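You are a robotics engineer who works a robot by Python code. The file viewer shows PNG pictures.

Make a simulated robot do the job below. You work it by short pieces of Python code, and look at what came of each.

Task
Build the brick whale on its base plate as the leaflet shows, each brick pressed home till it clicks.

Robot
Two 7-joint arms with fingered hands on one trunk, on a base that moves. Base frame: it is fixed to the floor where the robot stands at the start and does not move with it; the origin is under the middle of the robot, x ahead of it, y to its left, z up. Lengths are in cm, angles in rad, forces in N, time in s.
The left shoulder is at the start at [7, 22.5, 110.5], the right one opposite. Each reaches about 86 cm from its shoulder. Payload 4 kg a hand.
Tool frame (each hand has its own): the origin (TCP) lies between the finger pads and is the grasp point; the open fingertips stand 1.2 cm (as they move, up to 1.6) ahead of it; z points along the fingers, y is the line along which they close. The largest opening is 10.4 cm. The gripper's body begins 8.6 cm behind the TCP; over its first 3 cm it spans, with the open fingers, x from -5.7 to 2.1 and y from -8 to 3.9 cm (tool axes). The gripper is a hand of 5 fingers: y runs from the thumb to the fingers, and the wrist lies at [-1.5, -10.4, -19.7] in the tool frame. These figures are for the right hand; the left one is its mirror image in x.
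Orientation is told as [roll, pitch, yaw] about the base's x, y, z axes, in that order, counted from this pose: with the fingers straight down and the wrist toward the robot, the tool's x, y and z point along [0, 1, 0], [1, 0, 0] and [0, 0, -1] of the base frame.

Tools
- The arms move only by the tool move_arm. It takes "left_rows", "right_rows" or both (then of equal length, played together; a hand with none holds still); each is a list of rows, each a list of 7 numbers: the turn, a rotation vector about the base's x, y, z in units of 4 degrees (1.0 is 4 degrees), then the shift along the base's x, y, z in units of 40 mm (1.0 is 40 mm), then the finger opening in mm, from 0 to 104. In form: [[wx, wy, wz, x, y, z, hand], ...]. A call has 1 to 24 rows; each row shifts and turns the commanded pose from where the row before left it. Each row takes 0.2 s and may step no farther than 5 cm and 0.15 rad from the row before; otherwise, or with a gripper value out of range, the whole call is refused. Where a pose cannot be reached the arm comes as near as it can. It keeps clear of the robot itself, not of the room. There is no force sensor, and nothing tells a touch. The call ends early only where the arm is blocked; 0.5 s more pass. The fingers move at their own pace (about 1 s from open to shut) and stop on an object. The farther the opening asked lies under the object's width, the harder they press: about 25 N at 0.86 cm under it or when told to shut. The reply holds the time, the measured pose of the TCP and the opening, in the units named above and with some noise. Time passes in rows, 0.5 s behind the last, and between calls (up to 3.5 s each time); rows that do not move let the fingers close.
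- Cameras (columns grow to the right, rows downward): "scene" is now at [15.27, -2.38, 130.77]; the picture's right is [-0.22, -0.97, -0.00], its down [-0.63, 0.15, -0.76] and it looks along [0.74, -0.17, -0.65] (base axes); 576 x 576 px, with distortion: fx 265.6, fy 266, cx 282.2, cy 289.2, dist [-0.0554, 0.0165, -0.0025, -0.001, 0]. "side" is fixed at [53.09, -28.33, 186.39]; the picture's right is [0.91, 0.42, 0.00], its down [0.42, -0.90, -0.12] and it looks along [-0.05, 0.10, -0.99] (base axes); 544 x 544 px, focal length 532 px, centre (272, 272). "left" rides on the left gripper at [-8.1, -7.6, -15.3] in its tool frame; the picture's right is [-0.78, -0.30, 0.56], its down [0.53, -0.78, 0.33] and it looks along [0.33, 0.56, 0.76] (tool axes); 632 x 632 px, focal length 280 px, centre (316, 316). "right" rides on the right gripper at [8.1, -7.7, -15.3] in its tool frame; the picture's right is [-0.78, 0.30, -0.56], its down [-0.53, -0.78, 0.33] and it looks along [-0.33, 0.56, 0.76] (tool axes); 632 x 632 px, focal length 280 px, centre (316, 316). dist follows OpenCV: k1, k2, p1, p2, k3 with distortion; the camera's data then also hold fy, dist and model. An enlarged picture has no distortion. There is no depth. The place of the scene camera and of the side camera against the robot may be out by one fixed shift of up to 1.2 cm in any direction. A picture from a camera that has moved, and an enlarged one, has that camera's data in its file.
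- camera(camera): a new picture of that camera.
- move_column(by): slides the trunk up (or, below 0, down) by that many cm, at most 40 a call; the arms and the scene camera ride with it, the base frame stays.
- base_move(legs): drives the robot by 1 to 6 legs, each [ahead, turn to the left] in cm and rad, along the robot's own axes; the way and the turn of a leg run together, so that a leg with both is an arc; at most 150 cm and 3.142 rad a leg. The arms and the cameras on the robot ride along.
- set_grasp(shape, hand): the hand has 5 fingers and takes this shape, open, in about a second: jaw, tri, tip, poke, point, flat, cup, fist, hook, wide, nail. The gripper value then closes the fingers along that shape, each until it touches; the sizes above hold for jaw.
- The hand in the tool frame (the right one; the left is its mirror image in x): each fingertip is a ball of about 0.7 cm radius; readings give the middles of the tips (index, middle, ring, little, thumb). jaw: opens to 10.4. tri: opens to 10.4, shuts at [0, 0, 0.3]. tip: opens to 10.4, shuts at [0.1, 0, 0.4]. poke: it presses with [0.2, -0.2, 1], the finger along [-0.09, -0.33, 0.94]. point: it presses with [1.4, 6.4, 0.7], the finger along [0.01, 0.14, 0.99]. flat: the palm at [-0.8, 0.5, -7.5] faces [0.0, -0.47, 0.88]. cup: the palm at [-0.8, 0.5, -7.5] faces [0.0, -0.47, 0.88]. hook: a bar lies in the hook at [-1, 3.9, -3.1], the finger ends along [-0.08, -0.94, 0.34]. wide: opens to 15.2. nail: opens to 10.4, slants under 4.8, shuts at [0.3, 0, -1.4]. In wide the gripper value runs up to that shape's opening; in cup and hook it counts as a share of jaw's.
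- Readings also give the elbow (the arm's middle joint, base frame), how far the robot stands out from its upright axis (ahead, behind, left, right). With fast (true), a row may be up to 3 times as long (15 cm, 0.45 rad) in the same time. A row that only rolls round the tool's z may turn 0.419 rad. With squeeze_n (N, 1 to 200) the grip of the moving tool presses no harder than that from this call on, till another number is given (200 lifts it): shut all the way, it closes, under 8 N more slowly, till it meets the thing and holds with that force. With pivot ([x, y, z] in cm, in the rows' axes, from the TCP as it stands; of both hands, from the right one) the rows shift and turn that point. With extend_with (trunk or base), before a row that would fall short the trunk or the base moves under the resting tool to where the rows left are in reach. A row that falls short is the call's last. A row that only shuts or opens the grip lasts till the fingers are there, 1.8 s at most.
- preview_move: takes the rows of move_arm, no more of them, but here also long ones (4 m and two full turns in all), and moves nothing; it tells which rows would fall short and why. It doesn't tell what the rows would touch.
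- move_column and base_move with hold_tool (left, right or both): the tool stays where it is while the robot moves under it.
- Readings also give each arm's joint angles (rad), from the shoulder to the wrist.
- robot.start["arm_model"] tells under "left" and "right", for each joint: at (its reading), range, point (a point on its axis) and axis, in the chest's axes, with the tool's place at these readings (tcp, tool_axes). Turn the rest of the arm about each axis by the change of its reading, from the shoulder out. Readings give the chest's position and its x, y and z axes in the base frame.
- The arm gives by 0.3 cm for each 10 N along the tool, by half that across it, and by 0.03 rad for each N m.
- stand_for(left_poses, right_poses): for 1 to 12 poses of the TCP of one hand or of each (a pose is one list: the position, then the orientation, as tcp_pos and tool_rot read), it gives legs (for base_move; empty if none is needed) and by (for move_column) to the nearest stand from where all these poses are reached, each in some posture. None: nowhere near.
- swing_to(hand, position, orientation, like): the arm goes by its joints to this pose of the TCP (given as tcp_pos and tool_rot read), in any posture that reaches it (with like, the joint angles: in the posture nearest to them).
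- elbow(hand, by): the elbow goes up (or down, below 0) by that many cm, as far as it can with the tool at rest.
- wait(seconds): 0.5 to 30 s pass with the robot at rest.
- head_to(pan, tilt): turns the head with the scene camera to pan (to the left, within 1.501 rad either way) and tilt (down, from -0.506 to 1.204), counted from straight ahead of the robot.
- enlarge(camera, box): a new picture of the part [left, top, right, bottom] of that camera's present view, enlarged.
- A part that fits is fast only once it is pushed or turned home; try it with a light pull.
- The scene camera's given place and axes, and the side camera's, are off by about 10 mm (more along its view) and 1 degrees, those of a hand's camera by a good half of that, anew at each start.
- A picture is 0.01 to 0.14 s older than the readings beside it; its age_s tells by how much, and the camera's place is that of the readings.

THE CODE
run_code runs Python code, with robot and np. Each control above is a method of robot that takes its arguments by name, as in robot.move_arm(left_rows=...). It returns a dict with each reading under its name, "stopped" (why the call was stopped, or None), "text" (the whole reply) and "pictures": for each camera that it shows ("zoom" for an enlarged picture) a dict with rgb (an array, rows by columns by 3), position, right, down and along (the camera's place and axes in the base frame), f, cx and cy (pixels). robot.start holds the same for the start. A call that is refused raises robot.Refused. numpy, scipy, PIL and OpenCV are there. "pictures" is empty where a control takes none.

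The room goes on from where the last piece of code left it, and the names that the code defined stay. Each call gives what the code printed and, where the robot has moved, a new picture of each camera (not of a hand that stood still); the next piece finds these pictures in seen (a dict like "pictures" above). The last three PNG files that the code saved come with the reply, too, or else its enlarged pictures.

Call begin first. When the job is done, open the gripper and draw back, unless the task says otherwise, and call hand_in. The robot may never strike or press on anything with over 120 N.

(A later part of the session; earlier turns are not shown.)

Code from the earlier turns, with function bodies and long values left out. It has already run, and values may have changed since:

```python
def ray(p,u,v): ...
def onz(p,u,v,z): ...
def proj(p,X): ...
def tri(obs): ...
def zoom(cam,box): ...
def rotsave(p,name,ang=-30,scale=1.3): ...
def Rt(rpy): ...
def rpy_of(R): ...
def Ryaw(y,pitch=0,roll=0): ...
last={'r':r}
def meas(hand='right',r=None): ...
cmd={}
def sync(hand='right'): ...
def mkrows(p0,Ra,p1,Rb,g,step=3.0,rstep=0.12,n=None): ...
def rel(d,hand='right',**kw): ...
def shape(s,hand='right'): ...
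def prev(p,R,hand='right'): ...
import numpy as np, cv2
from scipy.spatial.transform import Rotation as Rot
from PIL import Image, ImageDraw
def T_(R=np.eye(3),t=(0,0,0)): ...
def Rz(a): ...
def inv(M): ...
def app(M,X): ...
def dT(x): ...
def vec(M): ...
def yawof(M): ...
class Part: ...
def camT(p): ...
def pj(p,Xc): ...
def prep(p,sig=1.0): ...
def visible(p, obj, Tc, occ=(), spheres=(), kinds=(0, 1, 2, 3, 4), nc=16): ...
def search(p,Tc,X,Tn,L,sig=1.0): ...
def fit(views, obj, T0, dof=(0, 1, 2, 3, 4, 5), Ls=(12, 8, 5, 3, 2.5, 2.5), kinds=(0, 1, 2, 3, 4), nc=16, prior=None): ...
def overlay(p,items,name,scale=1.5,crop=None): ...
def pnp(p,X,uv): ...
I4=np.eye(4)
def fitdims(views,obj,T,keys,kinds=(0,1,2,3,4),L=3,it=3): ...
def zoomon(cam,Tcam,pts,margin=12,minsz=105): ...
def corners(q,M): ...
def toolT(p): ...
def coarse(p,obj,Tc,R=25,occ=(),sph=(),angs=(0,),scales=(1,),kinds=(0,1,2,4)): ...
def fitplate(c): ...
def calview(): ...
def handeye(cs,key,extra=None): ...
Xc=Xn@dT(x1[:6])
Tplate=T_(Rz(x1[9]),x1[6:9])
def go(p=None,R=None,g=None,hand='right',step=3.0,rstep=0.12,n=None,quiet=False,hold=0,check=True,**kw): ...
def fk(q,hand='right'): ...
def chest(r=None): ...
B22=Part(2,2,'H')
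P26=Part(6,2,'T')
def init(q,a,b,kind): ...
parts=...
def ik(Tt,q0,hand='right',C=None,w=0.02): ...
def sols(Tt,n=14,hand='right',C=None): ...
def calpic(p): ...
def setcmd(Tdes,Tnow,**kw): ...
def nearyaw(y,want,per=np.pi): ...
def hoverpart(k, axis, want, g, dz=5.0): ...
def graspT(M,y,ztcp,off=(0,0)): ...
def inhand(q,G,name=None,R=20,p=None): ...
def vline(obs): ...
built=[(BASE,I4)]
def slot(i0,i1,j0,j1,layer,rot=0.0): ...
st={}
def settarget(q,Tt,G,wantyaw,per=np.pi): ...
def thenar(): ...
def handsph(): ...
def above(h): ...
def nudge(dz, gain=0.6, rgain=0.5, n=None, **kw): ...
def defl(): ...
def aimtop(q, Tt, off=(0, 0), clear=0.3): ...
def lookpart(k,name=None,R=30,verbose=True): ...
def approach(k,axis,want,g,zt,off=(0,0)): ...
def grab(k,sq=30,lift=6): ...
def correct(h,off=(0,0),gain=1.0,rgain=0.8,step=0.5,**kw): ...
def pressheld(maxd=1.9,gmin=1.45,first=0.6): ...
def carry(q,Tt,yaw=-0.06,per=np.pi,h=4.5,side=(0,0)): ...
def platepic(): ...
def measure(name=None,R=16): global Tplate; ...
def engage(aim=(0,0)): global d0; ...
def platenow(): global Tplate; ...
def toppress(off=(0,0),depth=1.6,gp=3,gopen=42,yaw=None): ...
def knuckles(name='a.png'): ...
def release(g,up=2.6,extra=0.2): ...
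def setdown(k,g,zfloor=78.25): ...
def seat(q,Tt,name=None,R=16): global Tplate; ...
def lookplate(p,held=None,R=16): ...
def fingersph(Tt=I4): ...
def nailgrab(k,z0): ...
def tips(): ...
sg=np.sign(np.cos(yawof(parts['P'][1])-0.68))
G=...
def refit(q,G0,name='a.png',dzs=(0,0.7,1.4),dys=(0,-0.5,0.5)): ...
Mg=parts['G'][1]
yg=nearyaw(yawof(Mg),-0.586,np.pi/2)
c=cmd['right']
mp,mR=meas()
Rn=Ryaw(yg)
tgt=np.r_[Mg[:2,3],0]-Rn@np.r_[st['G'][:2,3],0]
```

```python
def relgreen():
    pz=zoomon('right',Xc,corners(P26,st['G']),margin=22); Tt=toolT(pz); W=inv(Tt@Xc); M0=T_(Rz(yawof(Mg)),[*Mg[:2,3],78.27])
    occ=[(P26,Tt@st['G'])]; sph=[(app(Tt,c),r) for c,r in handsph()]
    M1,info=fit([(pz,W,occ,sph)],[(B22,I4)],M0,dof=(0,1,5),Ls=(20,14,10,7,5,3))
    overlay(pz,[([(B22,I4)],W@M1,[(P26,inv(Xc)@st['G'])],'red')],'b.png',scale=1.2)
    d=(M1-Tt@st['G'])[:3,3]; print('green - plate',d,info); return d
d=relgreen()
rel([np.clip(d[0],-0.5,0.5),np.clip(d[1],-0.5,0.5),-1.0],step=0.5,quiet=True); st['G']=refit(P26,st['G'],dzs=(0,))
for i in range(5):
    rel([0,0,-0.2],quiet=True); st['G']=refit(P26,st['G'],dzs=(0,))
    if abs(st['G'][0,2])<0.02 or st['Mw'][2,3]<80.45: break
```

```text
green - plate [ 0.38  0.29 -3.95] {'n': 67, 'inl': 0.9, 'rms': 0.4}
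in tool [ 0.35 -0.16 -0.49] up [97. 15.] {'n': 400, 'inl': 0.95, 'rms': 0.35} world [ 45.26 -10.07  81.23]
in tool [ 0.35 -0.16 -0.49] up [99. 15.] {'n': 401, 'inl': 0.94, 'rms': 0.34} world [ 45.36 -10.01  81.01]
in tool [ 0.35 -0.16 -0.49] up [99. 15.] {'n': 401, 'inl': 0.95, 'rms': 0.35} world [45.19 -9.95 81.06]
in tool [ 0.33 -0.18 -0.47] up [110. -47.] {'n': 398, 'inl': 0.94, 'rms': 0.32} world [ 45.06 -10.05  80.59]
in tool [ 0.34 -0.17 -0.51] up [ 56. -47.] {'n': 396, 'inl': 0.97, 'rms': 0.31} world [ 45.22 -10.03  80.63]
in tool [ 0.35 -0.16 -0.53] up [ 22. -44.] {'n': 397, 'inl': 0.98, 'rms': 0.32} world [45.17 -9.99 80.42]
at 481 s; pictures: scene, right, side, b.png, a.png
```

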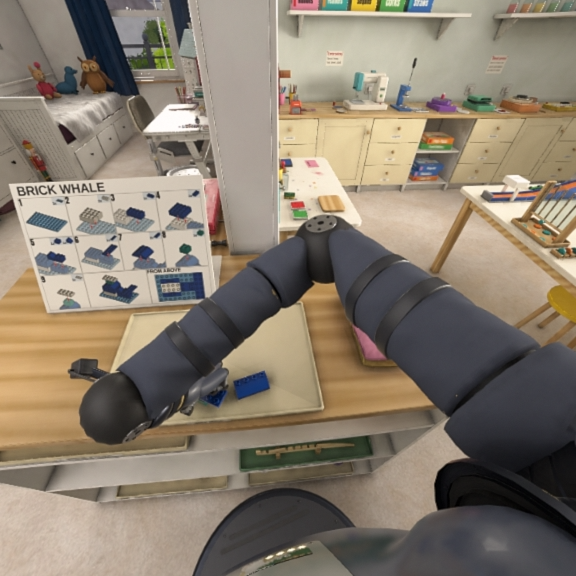

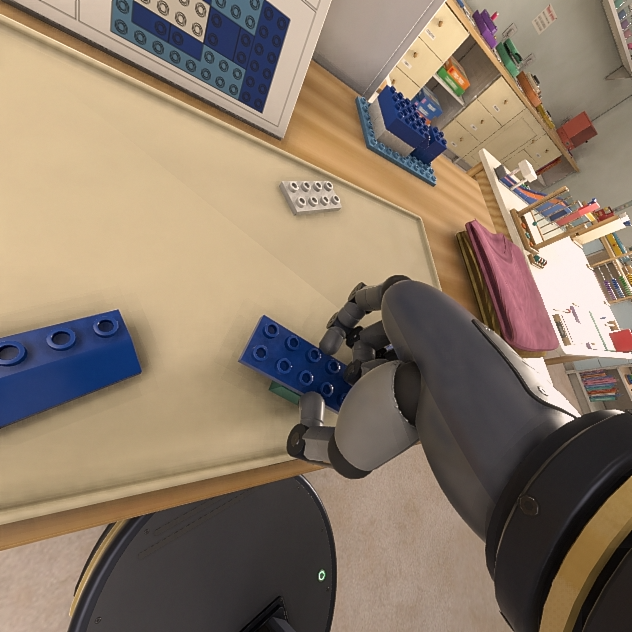

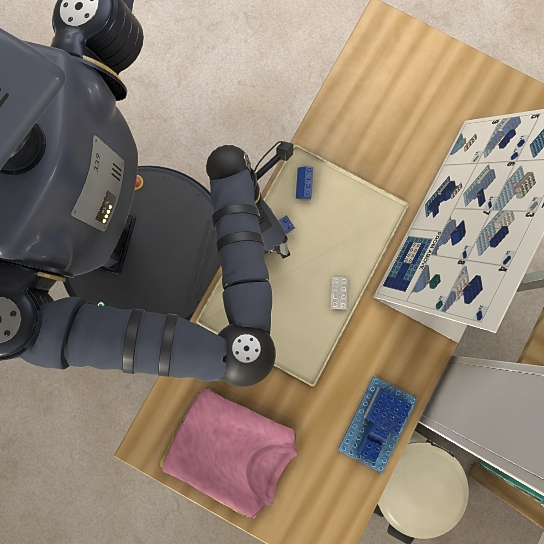

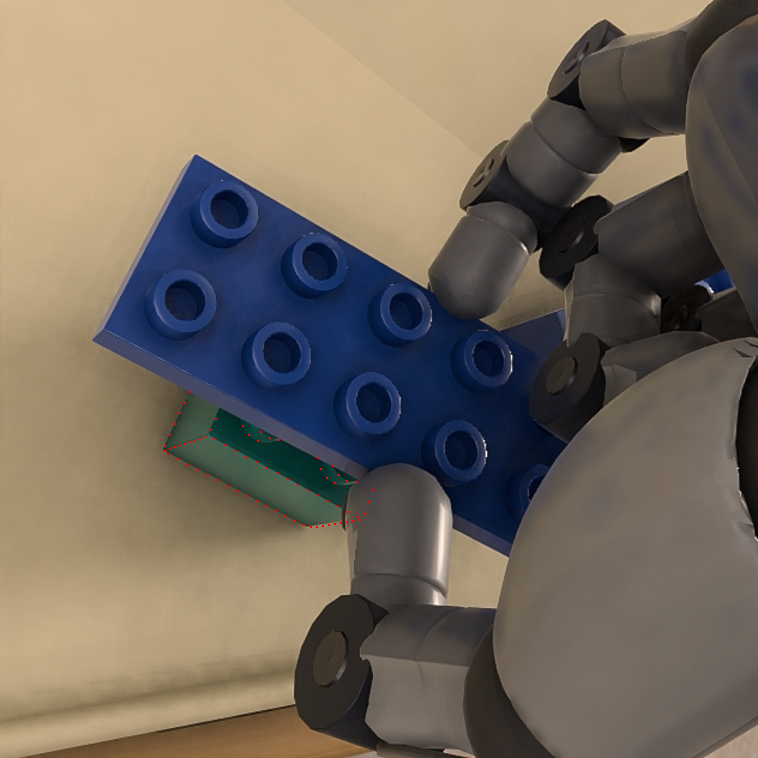

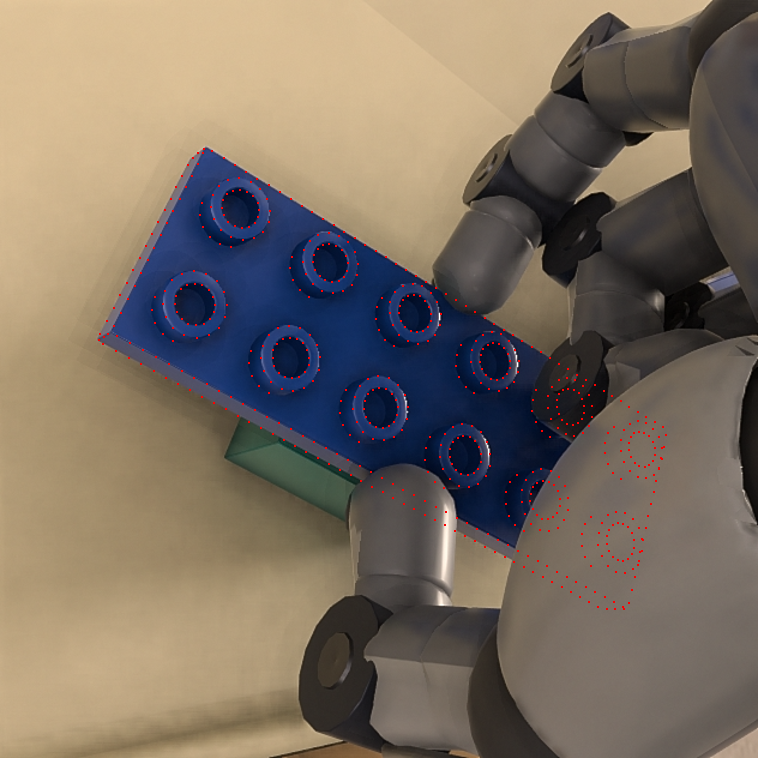

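```python
rel([0,0,0.08],quiet=True); go(g=44,quiet=True); rel([0,0,1.5],step=0.5,quiet=True); rel([0,0,4.5],step=1.5,quiet=True)
M=st['Mw']; parts['P']=[P26,T_(Rz(yawof(M)),M[:3,3])]
shape('tri'); y=nearyaw(yawof(M),1.0); go(R=Ryaw(y),g=104,quiet=True)
p,W,M=lookpart('P','a.png',R=40)
```

```text
P [45.31 -9.93 80.56] [-0.041, -0.012, 1.026] {'n': 643, 'inl': 0.91, 'rms': 0.31} in tool [0.15 0.27 5.37]
at 489 s; pictures: scene, right, side, a.png
```

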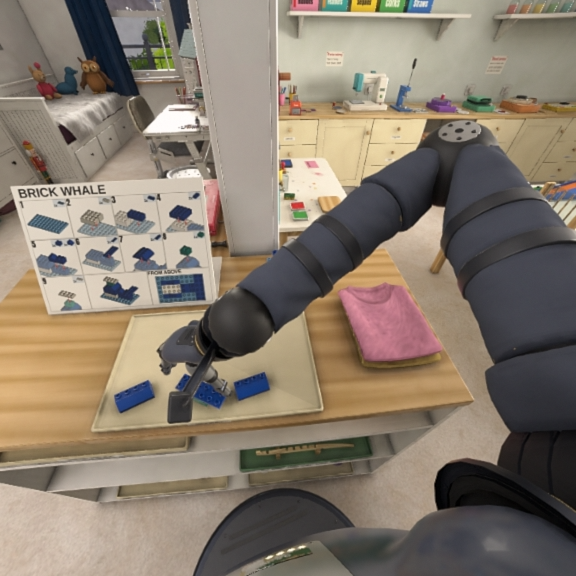

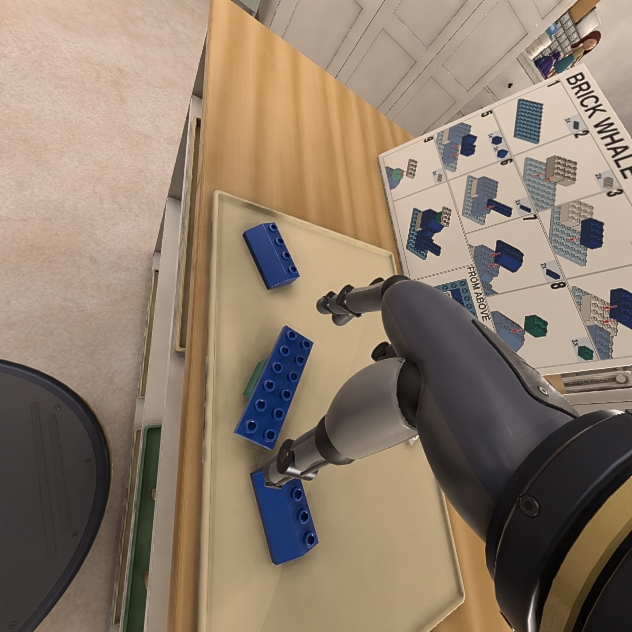

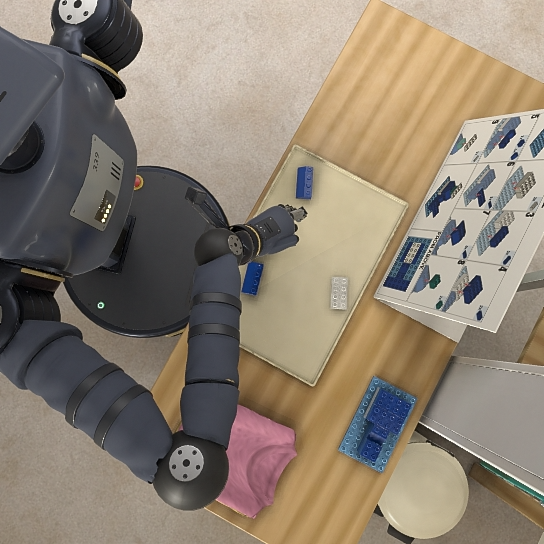

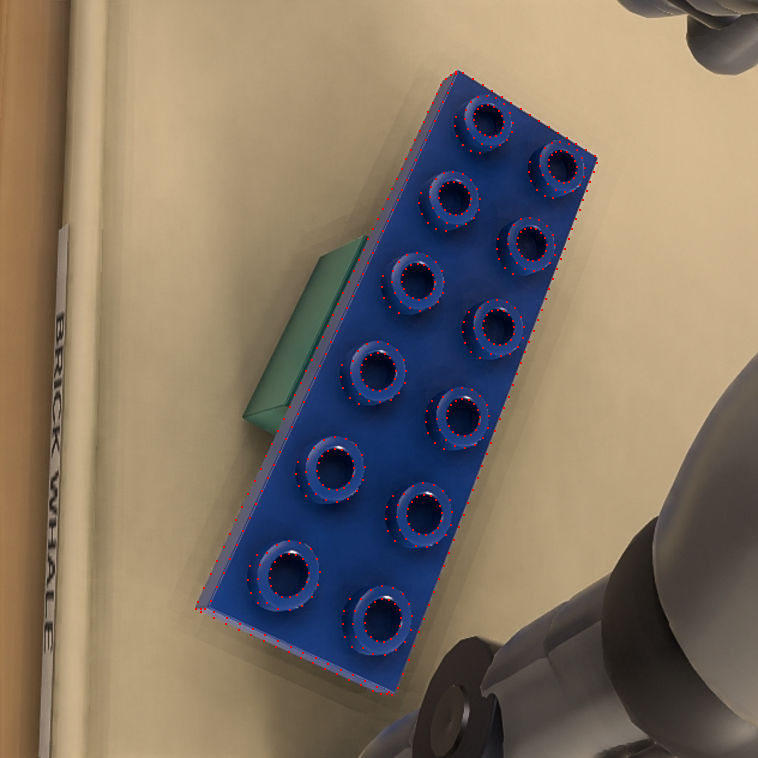

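```python
def lookfull(k):
    q,M=parts[k]; mp,mR=meas(); p=zoomon('right',T_(mR,mp)@Xc,corners(q,M),margin=14); Tt=toolT(p); W=inv(Tt@Xc)
    sph=[(app(Tt,c),r) for c,r in handsph()]
    Tc=coarse(p,[(q,I4)],W@M,R=25,angs=(-0.03,0,0.03),scales=(0.98,1,1.02),sph=[(app(W,c),r) for c,r in sph])
    M2,info=fit([(p,W,[],sph)],[(q,I4)],inv(W)@Tc,Ls=(7,5,4,3,2.5,2.5)); assert info['inl']>0.6
    parts[k][1]=M2; G=inv(Tt)@M2; print(k,'in tool',G[:3,3],'up',np.round(1000*G[:2,2]),'yaw',round(yawof(G),3),info['inl']); overlay(p,[([(q,I4)],W@M2,[],'red')],'a.png',scale=1.2); return G
def toG(G,Gw,step=0.6):
    c=cmd['right']; N=T_(c['R'],c['p'])@G@inv(Gw); go(N[:3,3],N[:3,:3],step=step,quiet=True)
G=lookfull('P'); sgn=np.sign(G[1,0]); Rg=np.array([[0,sgn,0],[sgn,0,0],[0,0,-1.]]); print(np.linalg.det(Rg))
Rg=Rot.from_rotvec([0.008,0,0]).as_matrix()@Rg
for h in (3.2,2.3,0.74):
    toG(G,T_(Rg,[-0.15,-0.06,h])); G=lookfull('P')
if abs(G[2,3]-0.74)>0.07 or abs(G[0,3]+0.15)>0.12: toG(G,T_(Rg,[-0.15,-0.06,0.74])); G=lookfull('P')
st['G']=G; st['q']=P26
r=go(g=0,squeeze_n=18,quiet=True); tips(); r=robot.wait(seconds=0.7); last['r']=r; tips(); G=lookfull('P')
rel([0,0,1.2],step=0.4,quiet=True); tips(); st['G']=refit(P26,G)
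```

```text
P in tool [0.15 0.27 5.37] up [ 38. -12.] yaw 1.568 0.92
1.0
P in tool [-0.32 -0.07  3.2 ] up [3. 8.] yaw 1.57 0.83
P in tool [-0.11 -0.02  2.24] up [4. 9.] yaw 1.571 0.83
P in tool [-0.15 -0.08  0.68] up [-2. 11.] yaw 1.571 0.79
w 9.25 [[0.91, 5.32, 0.38], [-0.83, 5.31, 0.38], [-0.02, -5.34, 0.3]]
w 9.15 [[0.81, 5.24, 0.34], [-0.91, 5.22, 0.43], [0.03, -5.25, 0.31]]
P in tool [-0.12 -0.04  0.72] up [-4.  4.] yaw 1.563 0.8
w 9.15 [[0.81, 5.24, 0.34], [-0.91, 5.22, 0.43], [0.11, -5.39, 0.3]]
in tool [-0.11 -0.04  0.75] up [-13.   0.] {'n': 616, 'inl': 0.8, 'rms': 0.36} world [45.29 -9.79 81.63]
at 495 s; pictures: scene, right, side, a.png
```

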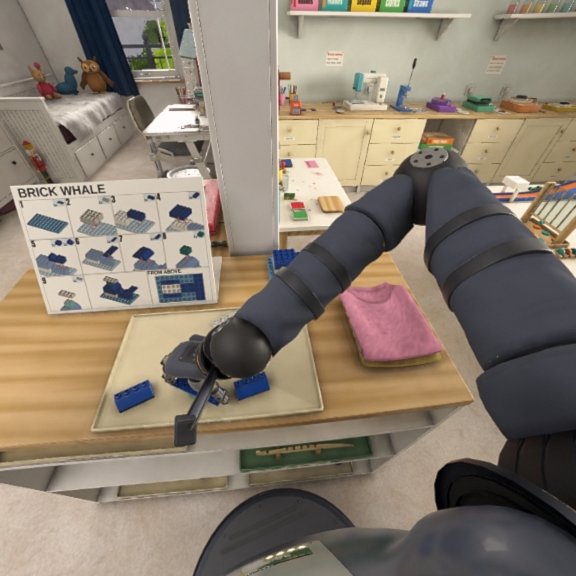

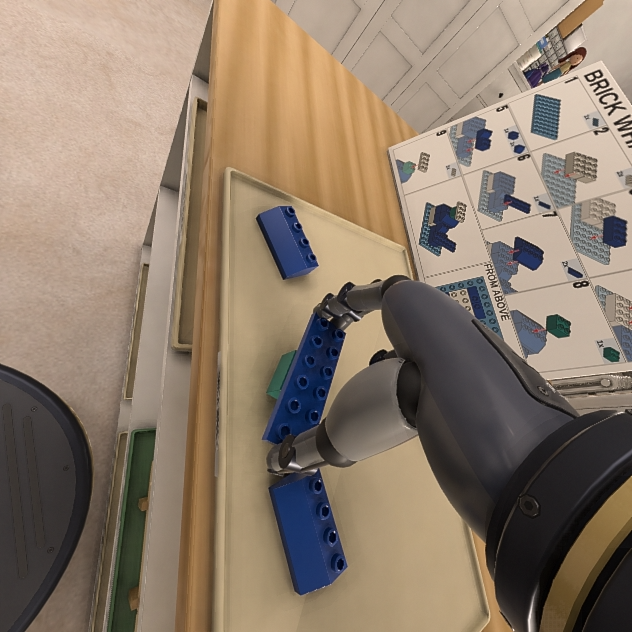

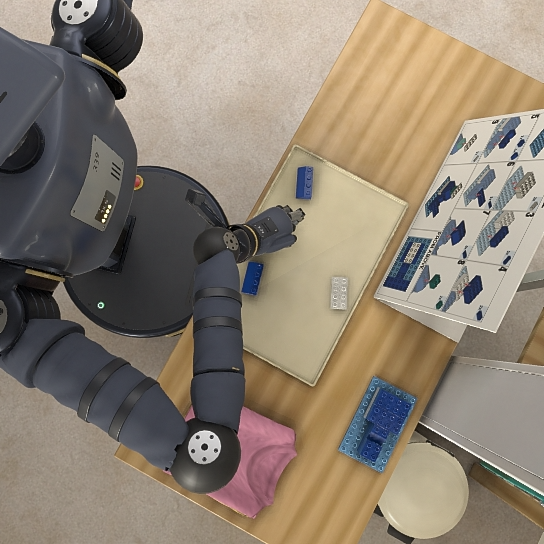

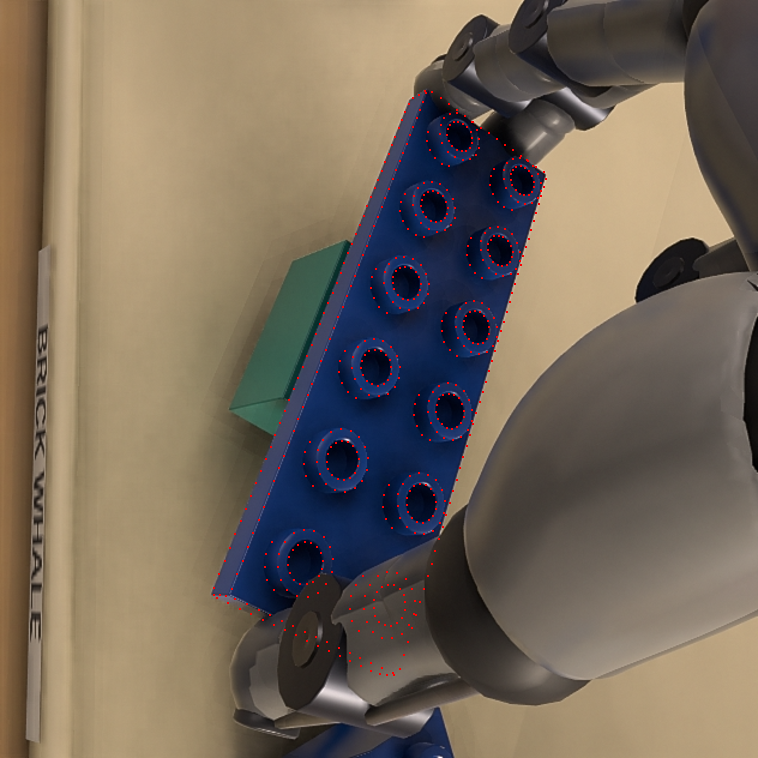

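```python
rel([0,0,7],step=1.5,quiet=True); Pk=parts.pop('P')
go([54,-22,89],Ryaw(0.5),step=2,rstep=0.08,quiet=True)
carry(P26,slot(8,9,0,5,2,np.pi/2),yaw=-0.035,h=3.0,side=(0,0))
correct(1.3,(0,0)); measure()
correct(0.7,(0,0)); measure('a.png'); tips()
```

```text
in hand [-0.1  -0.05  0.73] up axis (mrad) [-13.   1.] yaw 1.5644 {'n': 616, 'inl': 0.83, 'rms': 0.38}
tool yaw -0.042
off [0.182, -0.168, 2.982] rot [-0.  2.  0.] | G [-0.1  -0.1   0.75] | plate [ 79.84 -35.1   78.01] -1.607 | 0.88 0.86 612
off [0.188, -0.197, 2.265] rot [ 7. 49.  4.] | G [-0.19 -0.14  0.55] | plate [ 79.84 -34.78  78.02] -1.604 | 0.89 0.84 598
off [0.35, -0.064, 1.067] rot [ 40. -12.  26.] | G [-0.44  0.12  0.55] | plate [ 80.1  -34.72  77.86] -1.587 | 0.9 0.35 566
Traceback (most recent call last):
  File "code84", line 6, in <module>
    correct(0.7,(0,0)); measure('a.png'); tips()
                        ~~~~~~~^^^^^^^^^
  File "code48", line 19, in measure
    if bad: raise RuntimeError('poor fit')
            ^^^^^^^^^^^^^^^^^^^^^^^^^^^^^^
RuntimeError: poor fit
at 505 s; pictures: scene, right, side, a.png
```

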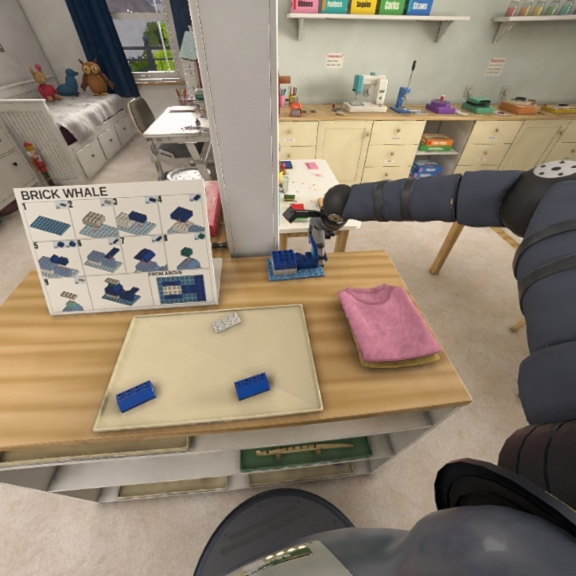

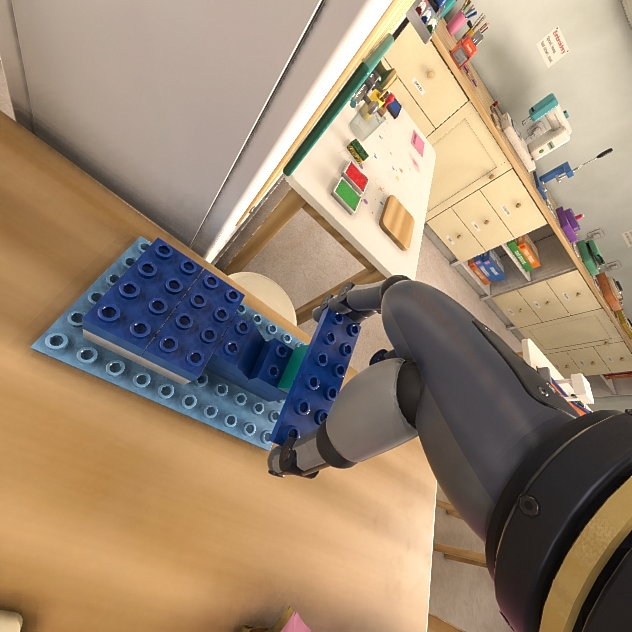

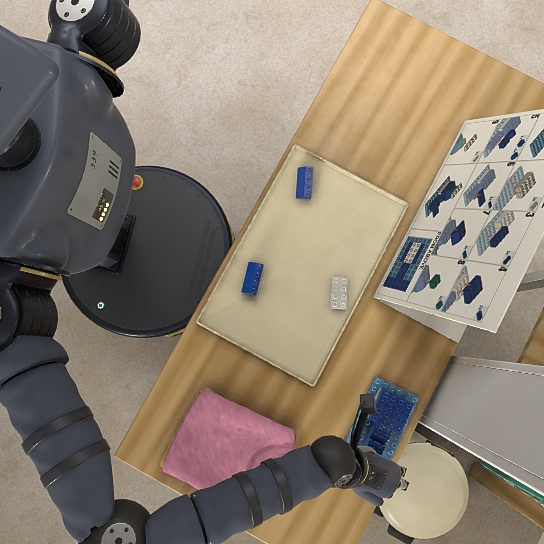

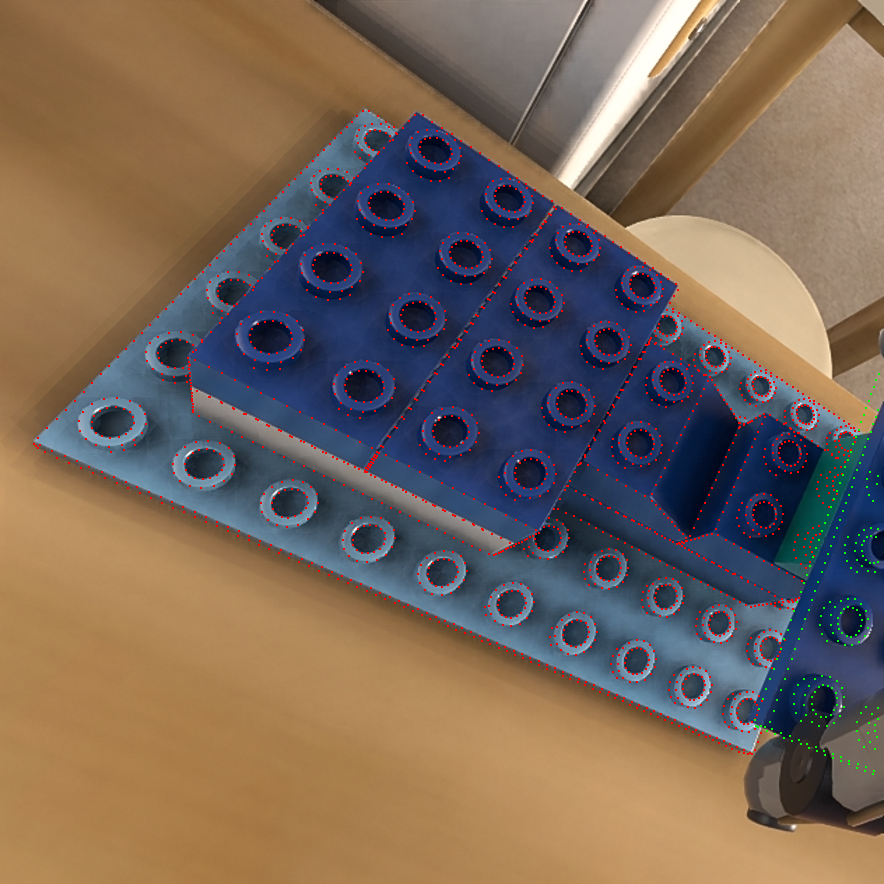

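```python
print('defl',defl()); tips(); print(last['r']['right_tool_rot'],rpy_of(cmd['right']['R']))
rel([0,0,max(0,defl()-0.15)],step=0.4,quiet=True); print(defl()); tips()
z1=zoom('right',[235,290,385,440]); Image.fromarray(z1['rgb']).resize((900,900)).save('a.png')
def scenezoom(pt,hw=24,name='c.png'):
    sc=robot.camera(camera='scene')['pictures']['scene']; uv=proj(sc,pt)[0]
    zs=zoom('scene',[uv[0]-hw,uv[1]-hw,uv[0]+hw,uv[1]+hw]); Image.fromarray(zs['rgb']).resize((900,900),Image.BICUBIC).save(name); return zs
scenezoom(app(Tplate,[5.5,0,4.5]));
```

```text
defl 1.3408817264320163
w 8.57 [[0.85, 5.1, 0.35], [-0.94, 4.46, 0.38], [-0.13, -5.35, 0.29]]
[-0.048, -0.002, -0.044] [-0.05  0.   -0.04]
0.4000000000000057
w 8.57 [[0.85, 5.1, 0.35], [-0.94, 4.46, 0.38], [0.09, -5.21, 0.29]]
at 506 s; pictures: scene, side, a.png, c.png
```

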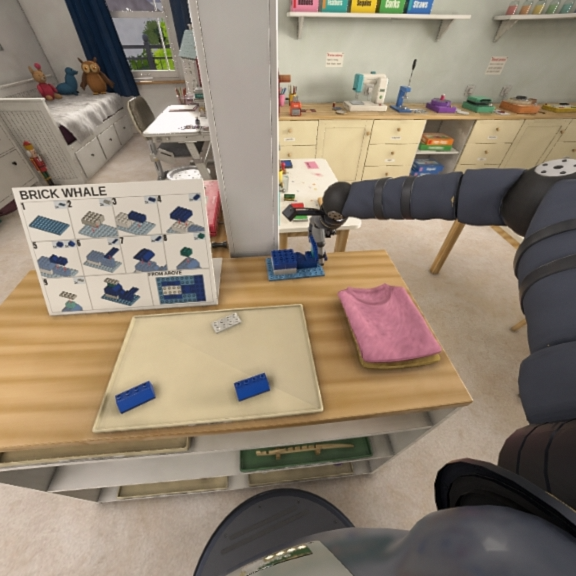

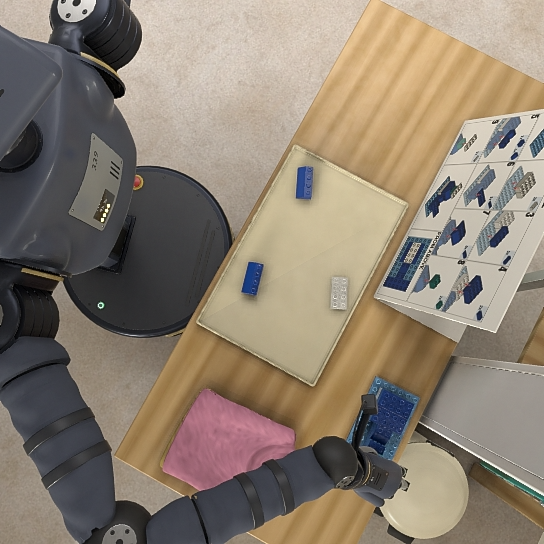

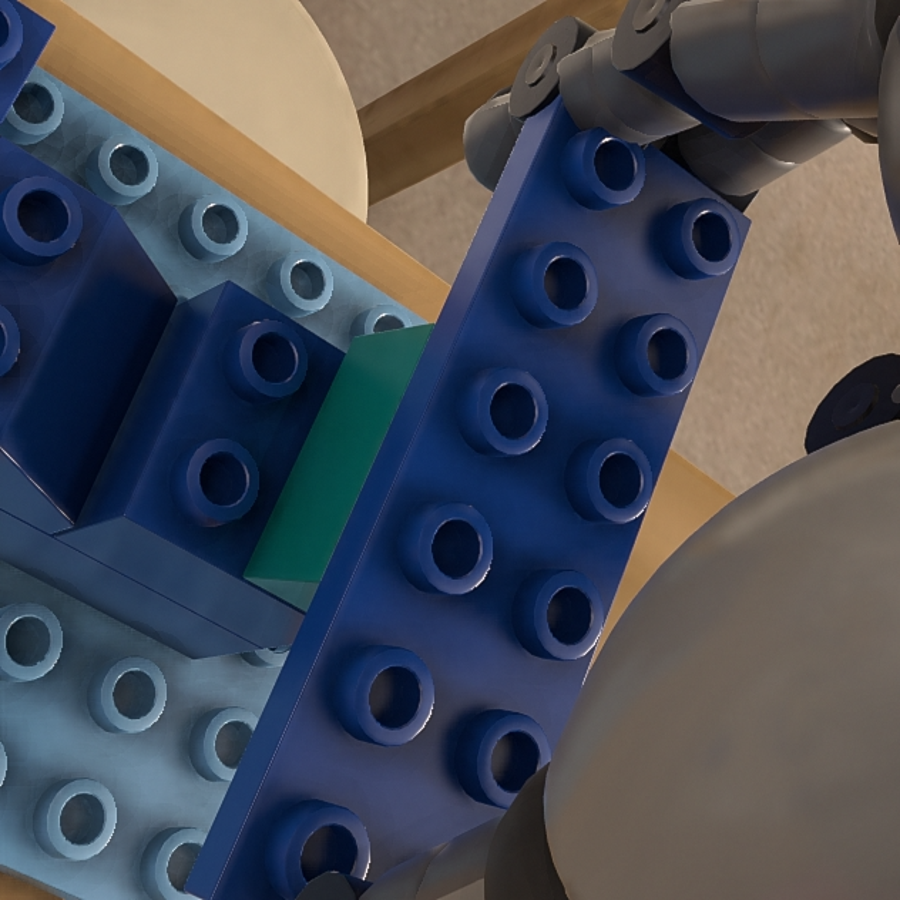

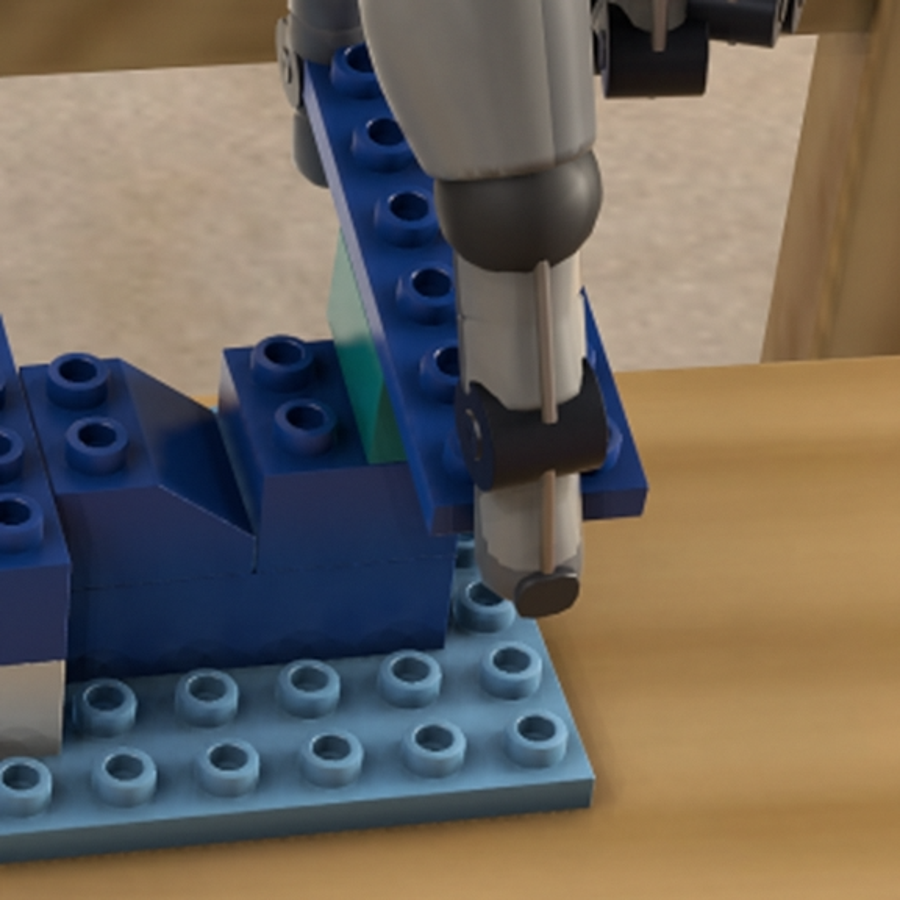

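```python
Tgreen=slot(8,9,2,3,2,0); Tplt=st['Tt']@T_(t=[0,0,1.92]); st['Tt']=Tplt; st['q']=P26
go(g=104,quiet=True); tips()
built_ok=list(built); built=built_ok+[(B22,Tgreen)]
E=seat(P26,Tplt,'a.png'); G=st['Pt']@Tplt; print('plate in tool',G[:3,3],G[:2,2])
```

```text
w 10.09 [[0.8, 5.81, 0.32], [-0.9, 5.89, 0.43], [0.02, -5.97, 0.2]]
SEAT free [-0.08, -0.331, 0.126] [-22.   8. -29.] | on studs: gap 0.041 tilt [ -7. -10.] | plate [ 80.01 -34.66  77.91] -1.603 | 0.87 0.33 0.28 613
plate in tool [-0.07 -0.04 -0.21] [-0.06 -0.  ]
at 508 s; pictures: scene, right, side, a.png
```

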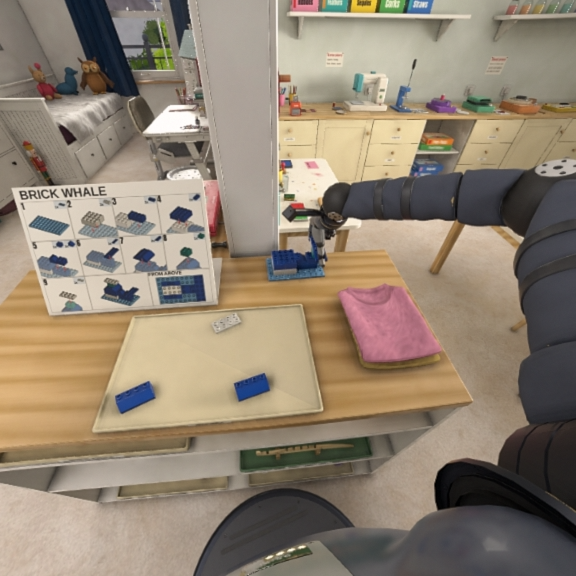

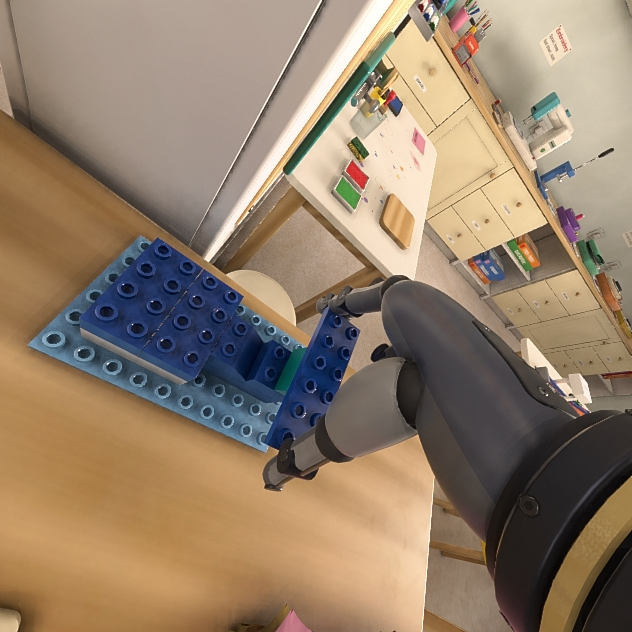

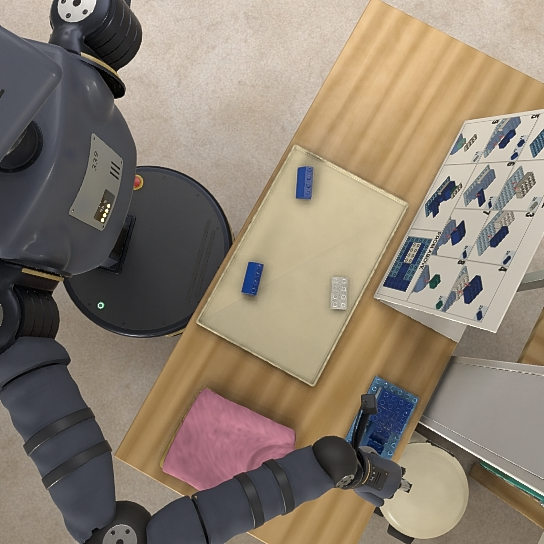

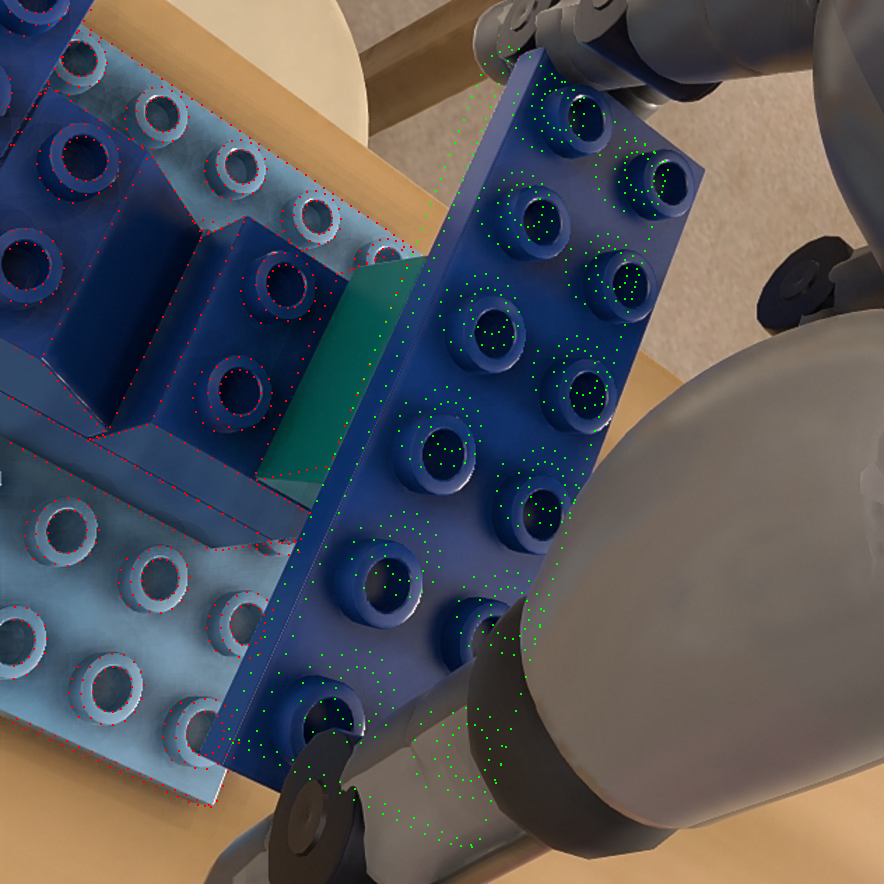

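```python
def multifit(q,Tn,rots,occ_extra=()):
    p=platepic(); Pt,i1=lookplate(p,(P26,inv(toolT(p))@Tplate@Tplt)); st['Pt']=Pt; W=inv(Xc)
    p2=zoomon('right',Xc,corners(P26,Pt@Tplt),margin=16); occ=[(a,Pt@b) for a,b in built_ok]+[(a,Pt@b) for a,b in occ_extra]; best=None
    for rv,piv in rots:
        M=T_(t=piv)@T_(Rot.from_rotvec(rv).as_matrix())@T_(t=-np.array(piv))@Tn
        Tc=coarse(p2,[(q,I4)],W@Pt@M,R=20,angs=(-0.03,0,0.03),occ=[(a,W@b) for a,b in occ],sph=[(app(W,c),r) for c,r in handsph()])
        G,info=fit([(p2,W,occ,handsph())],[(q,I4)],Xc@Tc,Ls=(10,7,5,4,3,2.5))
        if best is None or info['inl']>best[1]['inl']: best=(G,info)
    G,info=best; M=inv(Pt)@G; E=inv(T_(t=Tn[:3,3]))@M@inv(T_(Tn[:3,:3])); print('off',E[:3,3],'rot',np.round(1000*vec(E)[3:]),info)
    return M,p2
piv=Tgreen[:3,3]+[-0.8,-1.6,0]
Mp,p2=multifit(P26,Tplt,[([a,b,0],piv) for a in(0.05,0.12) for b in(0,0.06)])
Mg2,_=multifit(B22,Tgreen,[([a,b,0],piv) for a in(0,0.06,0.12) for b in(0,0.06)],[(P26,Mp)])
print('plate on green',vec(inv(Mg2)@Mp@T_(Rz(-yawof(Tplt)))))
W=inv(Xc)@st['Pt']; overlay(p2,[([(P26,I4)],W@Mp,[],'red'),([(B22,I4)],W@Mg2,[(P26,W@Mp)],'yellow')],'a.png',scale=1.5); print('in tool',(st['Pt']@Mp)[:3,3])
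```

```text
off [ 0.02 -0.24  0.19] rot [147.  -0.   1.] {'n': 586, 'inl': 0.79, 'rms': 0.42}
off [0.06 0.07 0.12] rot [142.  11.   3.] {'n': 46, 'inl': 0.98, 'rms': 0.22}
plate on green [-0.05 -0.02  2.01  0.01 -0.01 -0.  ]
in tool [-0.1  -0.27 -0.39]
at 508 s; pictures: a.png
```

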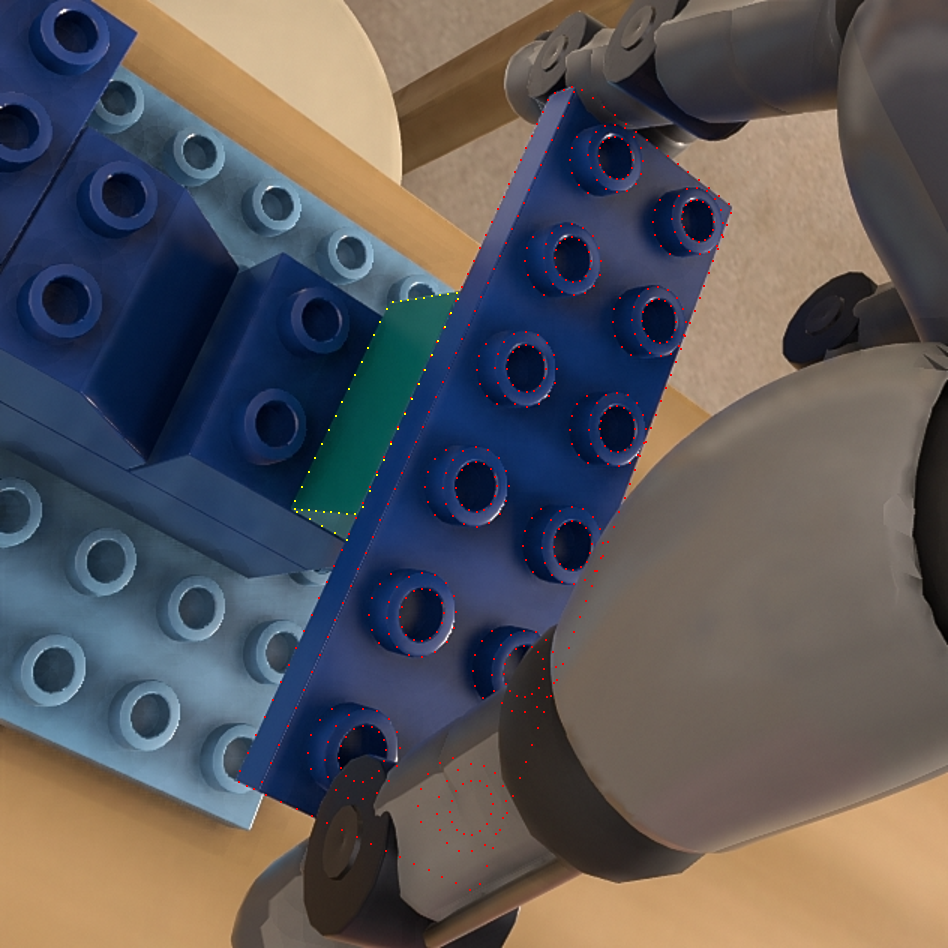

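```python
parts['P']=[P26,Tplate@Mp]; G=st['Pt']@Mp
sgn=np.sign(G[1,0]); Rg=np.array([[0,sgn,0],[sgn,0,0],[0,0,-1.]])
c=cmd['right']; print(defl())
toG(G,T_(Rg,[0,-0.05,0.5]),step=0.25)
parts['P'][1]=Tplate@Mp; G=lookfull('P')
if np.abs(G[:3,3]-[0,-0.05,0.5]).max()>0.1 or np.abs(G[:2,2]).max()>0.015: toG(G,T_(Rg,[0,-0.05,0.5]),step=0.25); G=lookfull('P')
r=go(g=0,squeeze_n=25,quiet=True); tips(); r=robot.wait(seconds=0.7); last['r']=r; tips(); G=lookfull('P'); st['G']=G
```

```text
0.2400000000000091
P in tool [-0.1  -0.3   0.51] up [ 2. -9.] yaw 1.577 0.87
P in tool [ 0.08 -0.05  0.49] up [-1. -1.] yaw 1.573 0.87
w 9.19 [[0.8, 5.48, 0.41], [-0.83, 5.27, 0.42], [-0.05, -5.23, 0.32]]
w 9.3 [[0.78, 5.37, 0.45], [-0.83, 5.27, 0.42], [0.0, -5.13, 0.32]]
P in tool [0.06 0.06 0.62] up [40. 40.] yaw 1.571 0.89
at 514 s; pictures: scene, right, side, a.png
```

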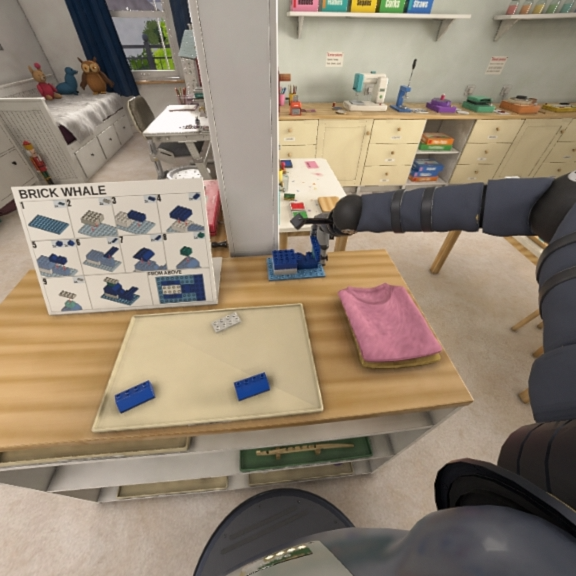

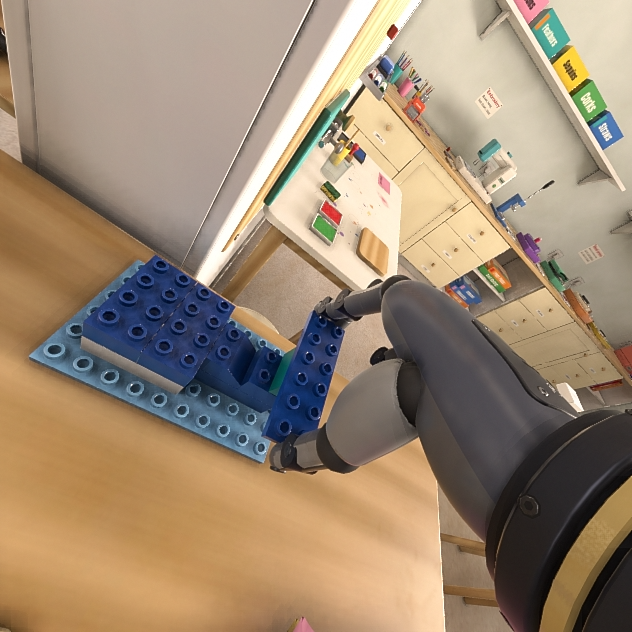

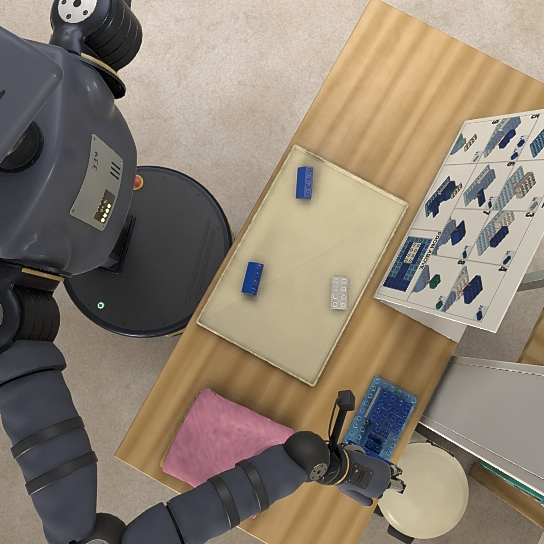

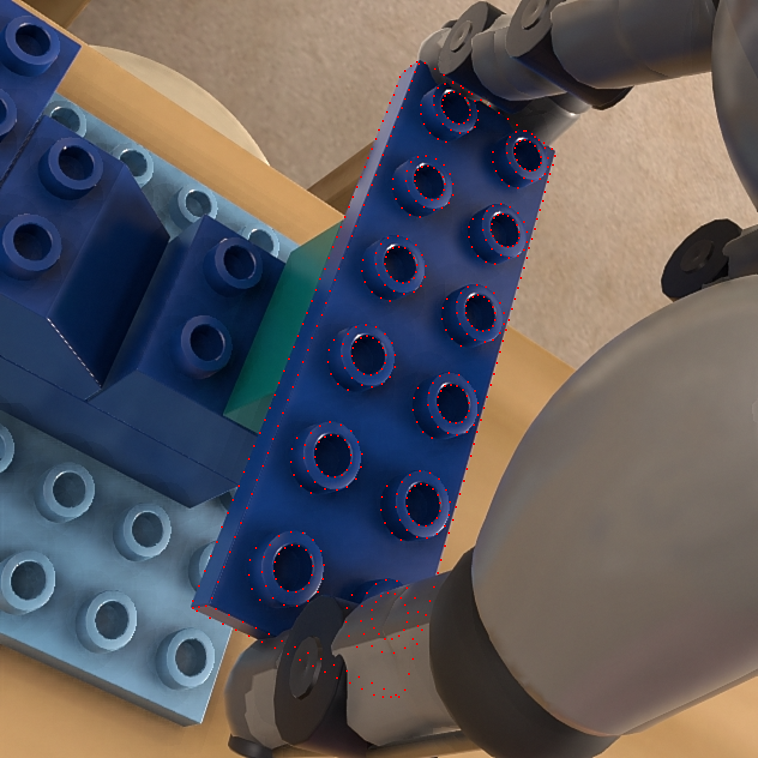

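```python
built=list(built_ok)
def prystate():
    global Tplate
    p=platepic(); G=st['G']; Pt,i1=lookplate(p,(P26,G)); W=inv(Xc)
    p2=zoomon('right',Xc,corners(P26,G),margin=12)
    Tc=coarse(p2,[(P26,I4)],W@G,R=20,angs=(-0.02,0,0.02),sph=[(app(W,c),r) for c,r in handsph()])
    G,i2=fit([(p2,W,[],handsph())],[(P26,I4)],Xc@Tc,Ls=(10,7,5,4,3,2.5)); st['G']=G; st['Pt']=Pt
    Tp=toolT(p)@Pt; Tplate=Tp.copy()
    Mgr=inv(Pt)@G@T_(t=[0,0,-1.92])@T_(Rz(-yawof(Tplt)))
    hs=[round(float(app(Mgr,[x,y,0])[2]-Tgreen[2,3]),2) for x,y in((-0.8,-1.6),(-0.8,-0.8),(-0.8,0.8))]
    print('green: edge/near stud/far stud height',hs,'rot',np.round(1000*vec(Mgr)[3:]),'| base z',round(Tp[2,3],2),'tilt',np.round(1000*Tp[:2,2]),'| G',G[:3,3],np.round(1000*G[:2,2]),i1['inl'],i2['inl'],'defl',round(defl(),2))
    overlay(p2,[(built,W@Pt,[(P26,W@G)],'red'),([(P26,I4)],W@G,[],'lime')],'a.png',scale=1.3)
    assert i1['inl']>0.6 and i2['inl']>0.55
    return Mgr
def pry(a,down=0.0):
    c=cmd['right']; C=T_(c['R'],c['p']); Pw=C@st['Pt']; pv=app(Pw,Tgreen[:3,3]+[-0.8,-1.6,0]); Rr=Rot.from_rotvec(a*Pw[:3,0]).as_matrix()
    go(pv+Rr@(c['p']-pv)+[0,0,-down],Rr@c['R'],n=2,quiet=True)
Mgr=prystate()
for i in range(3):
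    pry(0.05,0.05); Mgr=prystate()
    if np.abs(Tplate[:2,2]).max()>0.03: break
```

```text
green: edge/near stud/far stud height [-0.01, 0.09, 0.27] rot [118. -38.   4.] | base z 77.83 tilt [2. 1.] | G [0.06 0.06 0.62] [39. 40.] 0.9 0.88 defl 0.25
green: edge/near stud/far stud height [-0.04, 0.08, 0.33] rot [159.   2.   9.] | base z 77.85 tilt [-3.  3.] | G [0.04 0.08 0.61] [ 3. 44.] 0.89 0.88 defl 0.24
green: edge/near stud/far stud height [-0.04, 0.13, 0.46] rot [209.   3.  14.] | base z 77.94 tilt [1. 2.] | G [0.03 0.09 0.61] [-2. 44.] 0.88 0.88 defl 0.27
green: edge/near stud/far stud height [-0.03, 0.17, 0.57] rot [256.   1.   1.] | base z 77.87 tilt [-1.  1.] | G [0.06 0.08 0.63] [-2. 46.] 0.89 0.88 defl 0.28
at 516 s; pictures: scene, right, side, a.png
```

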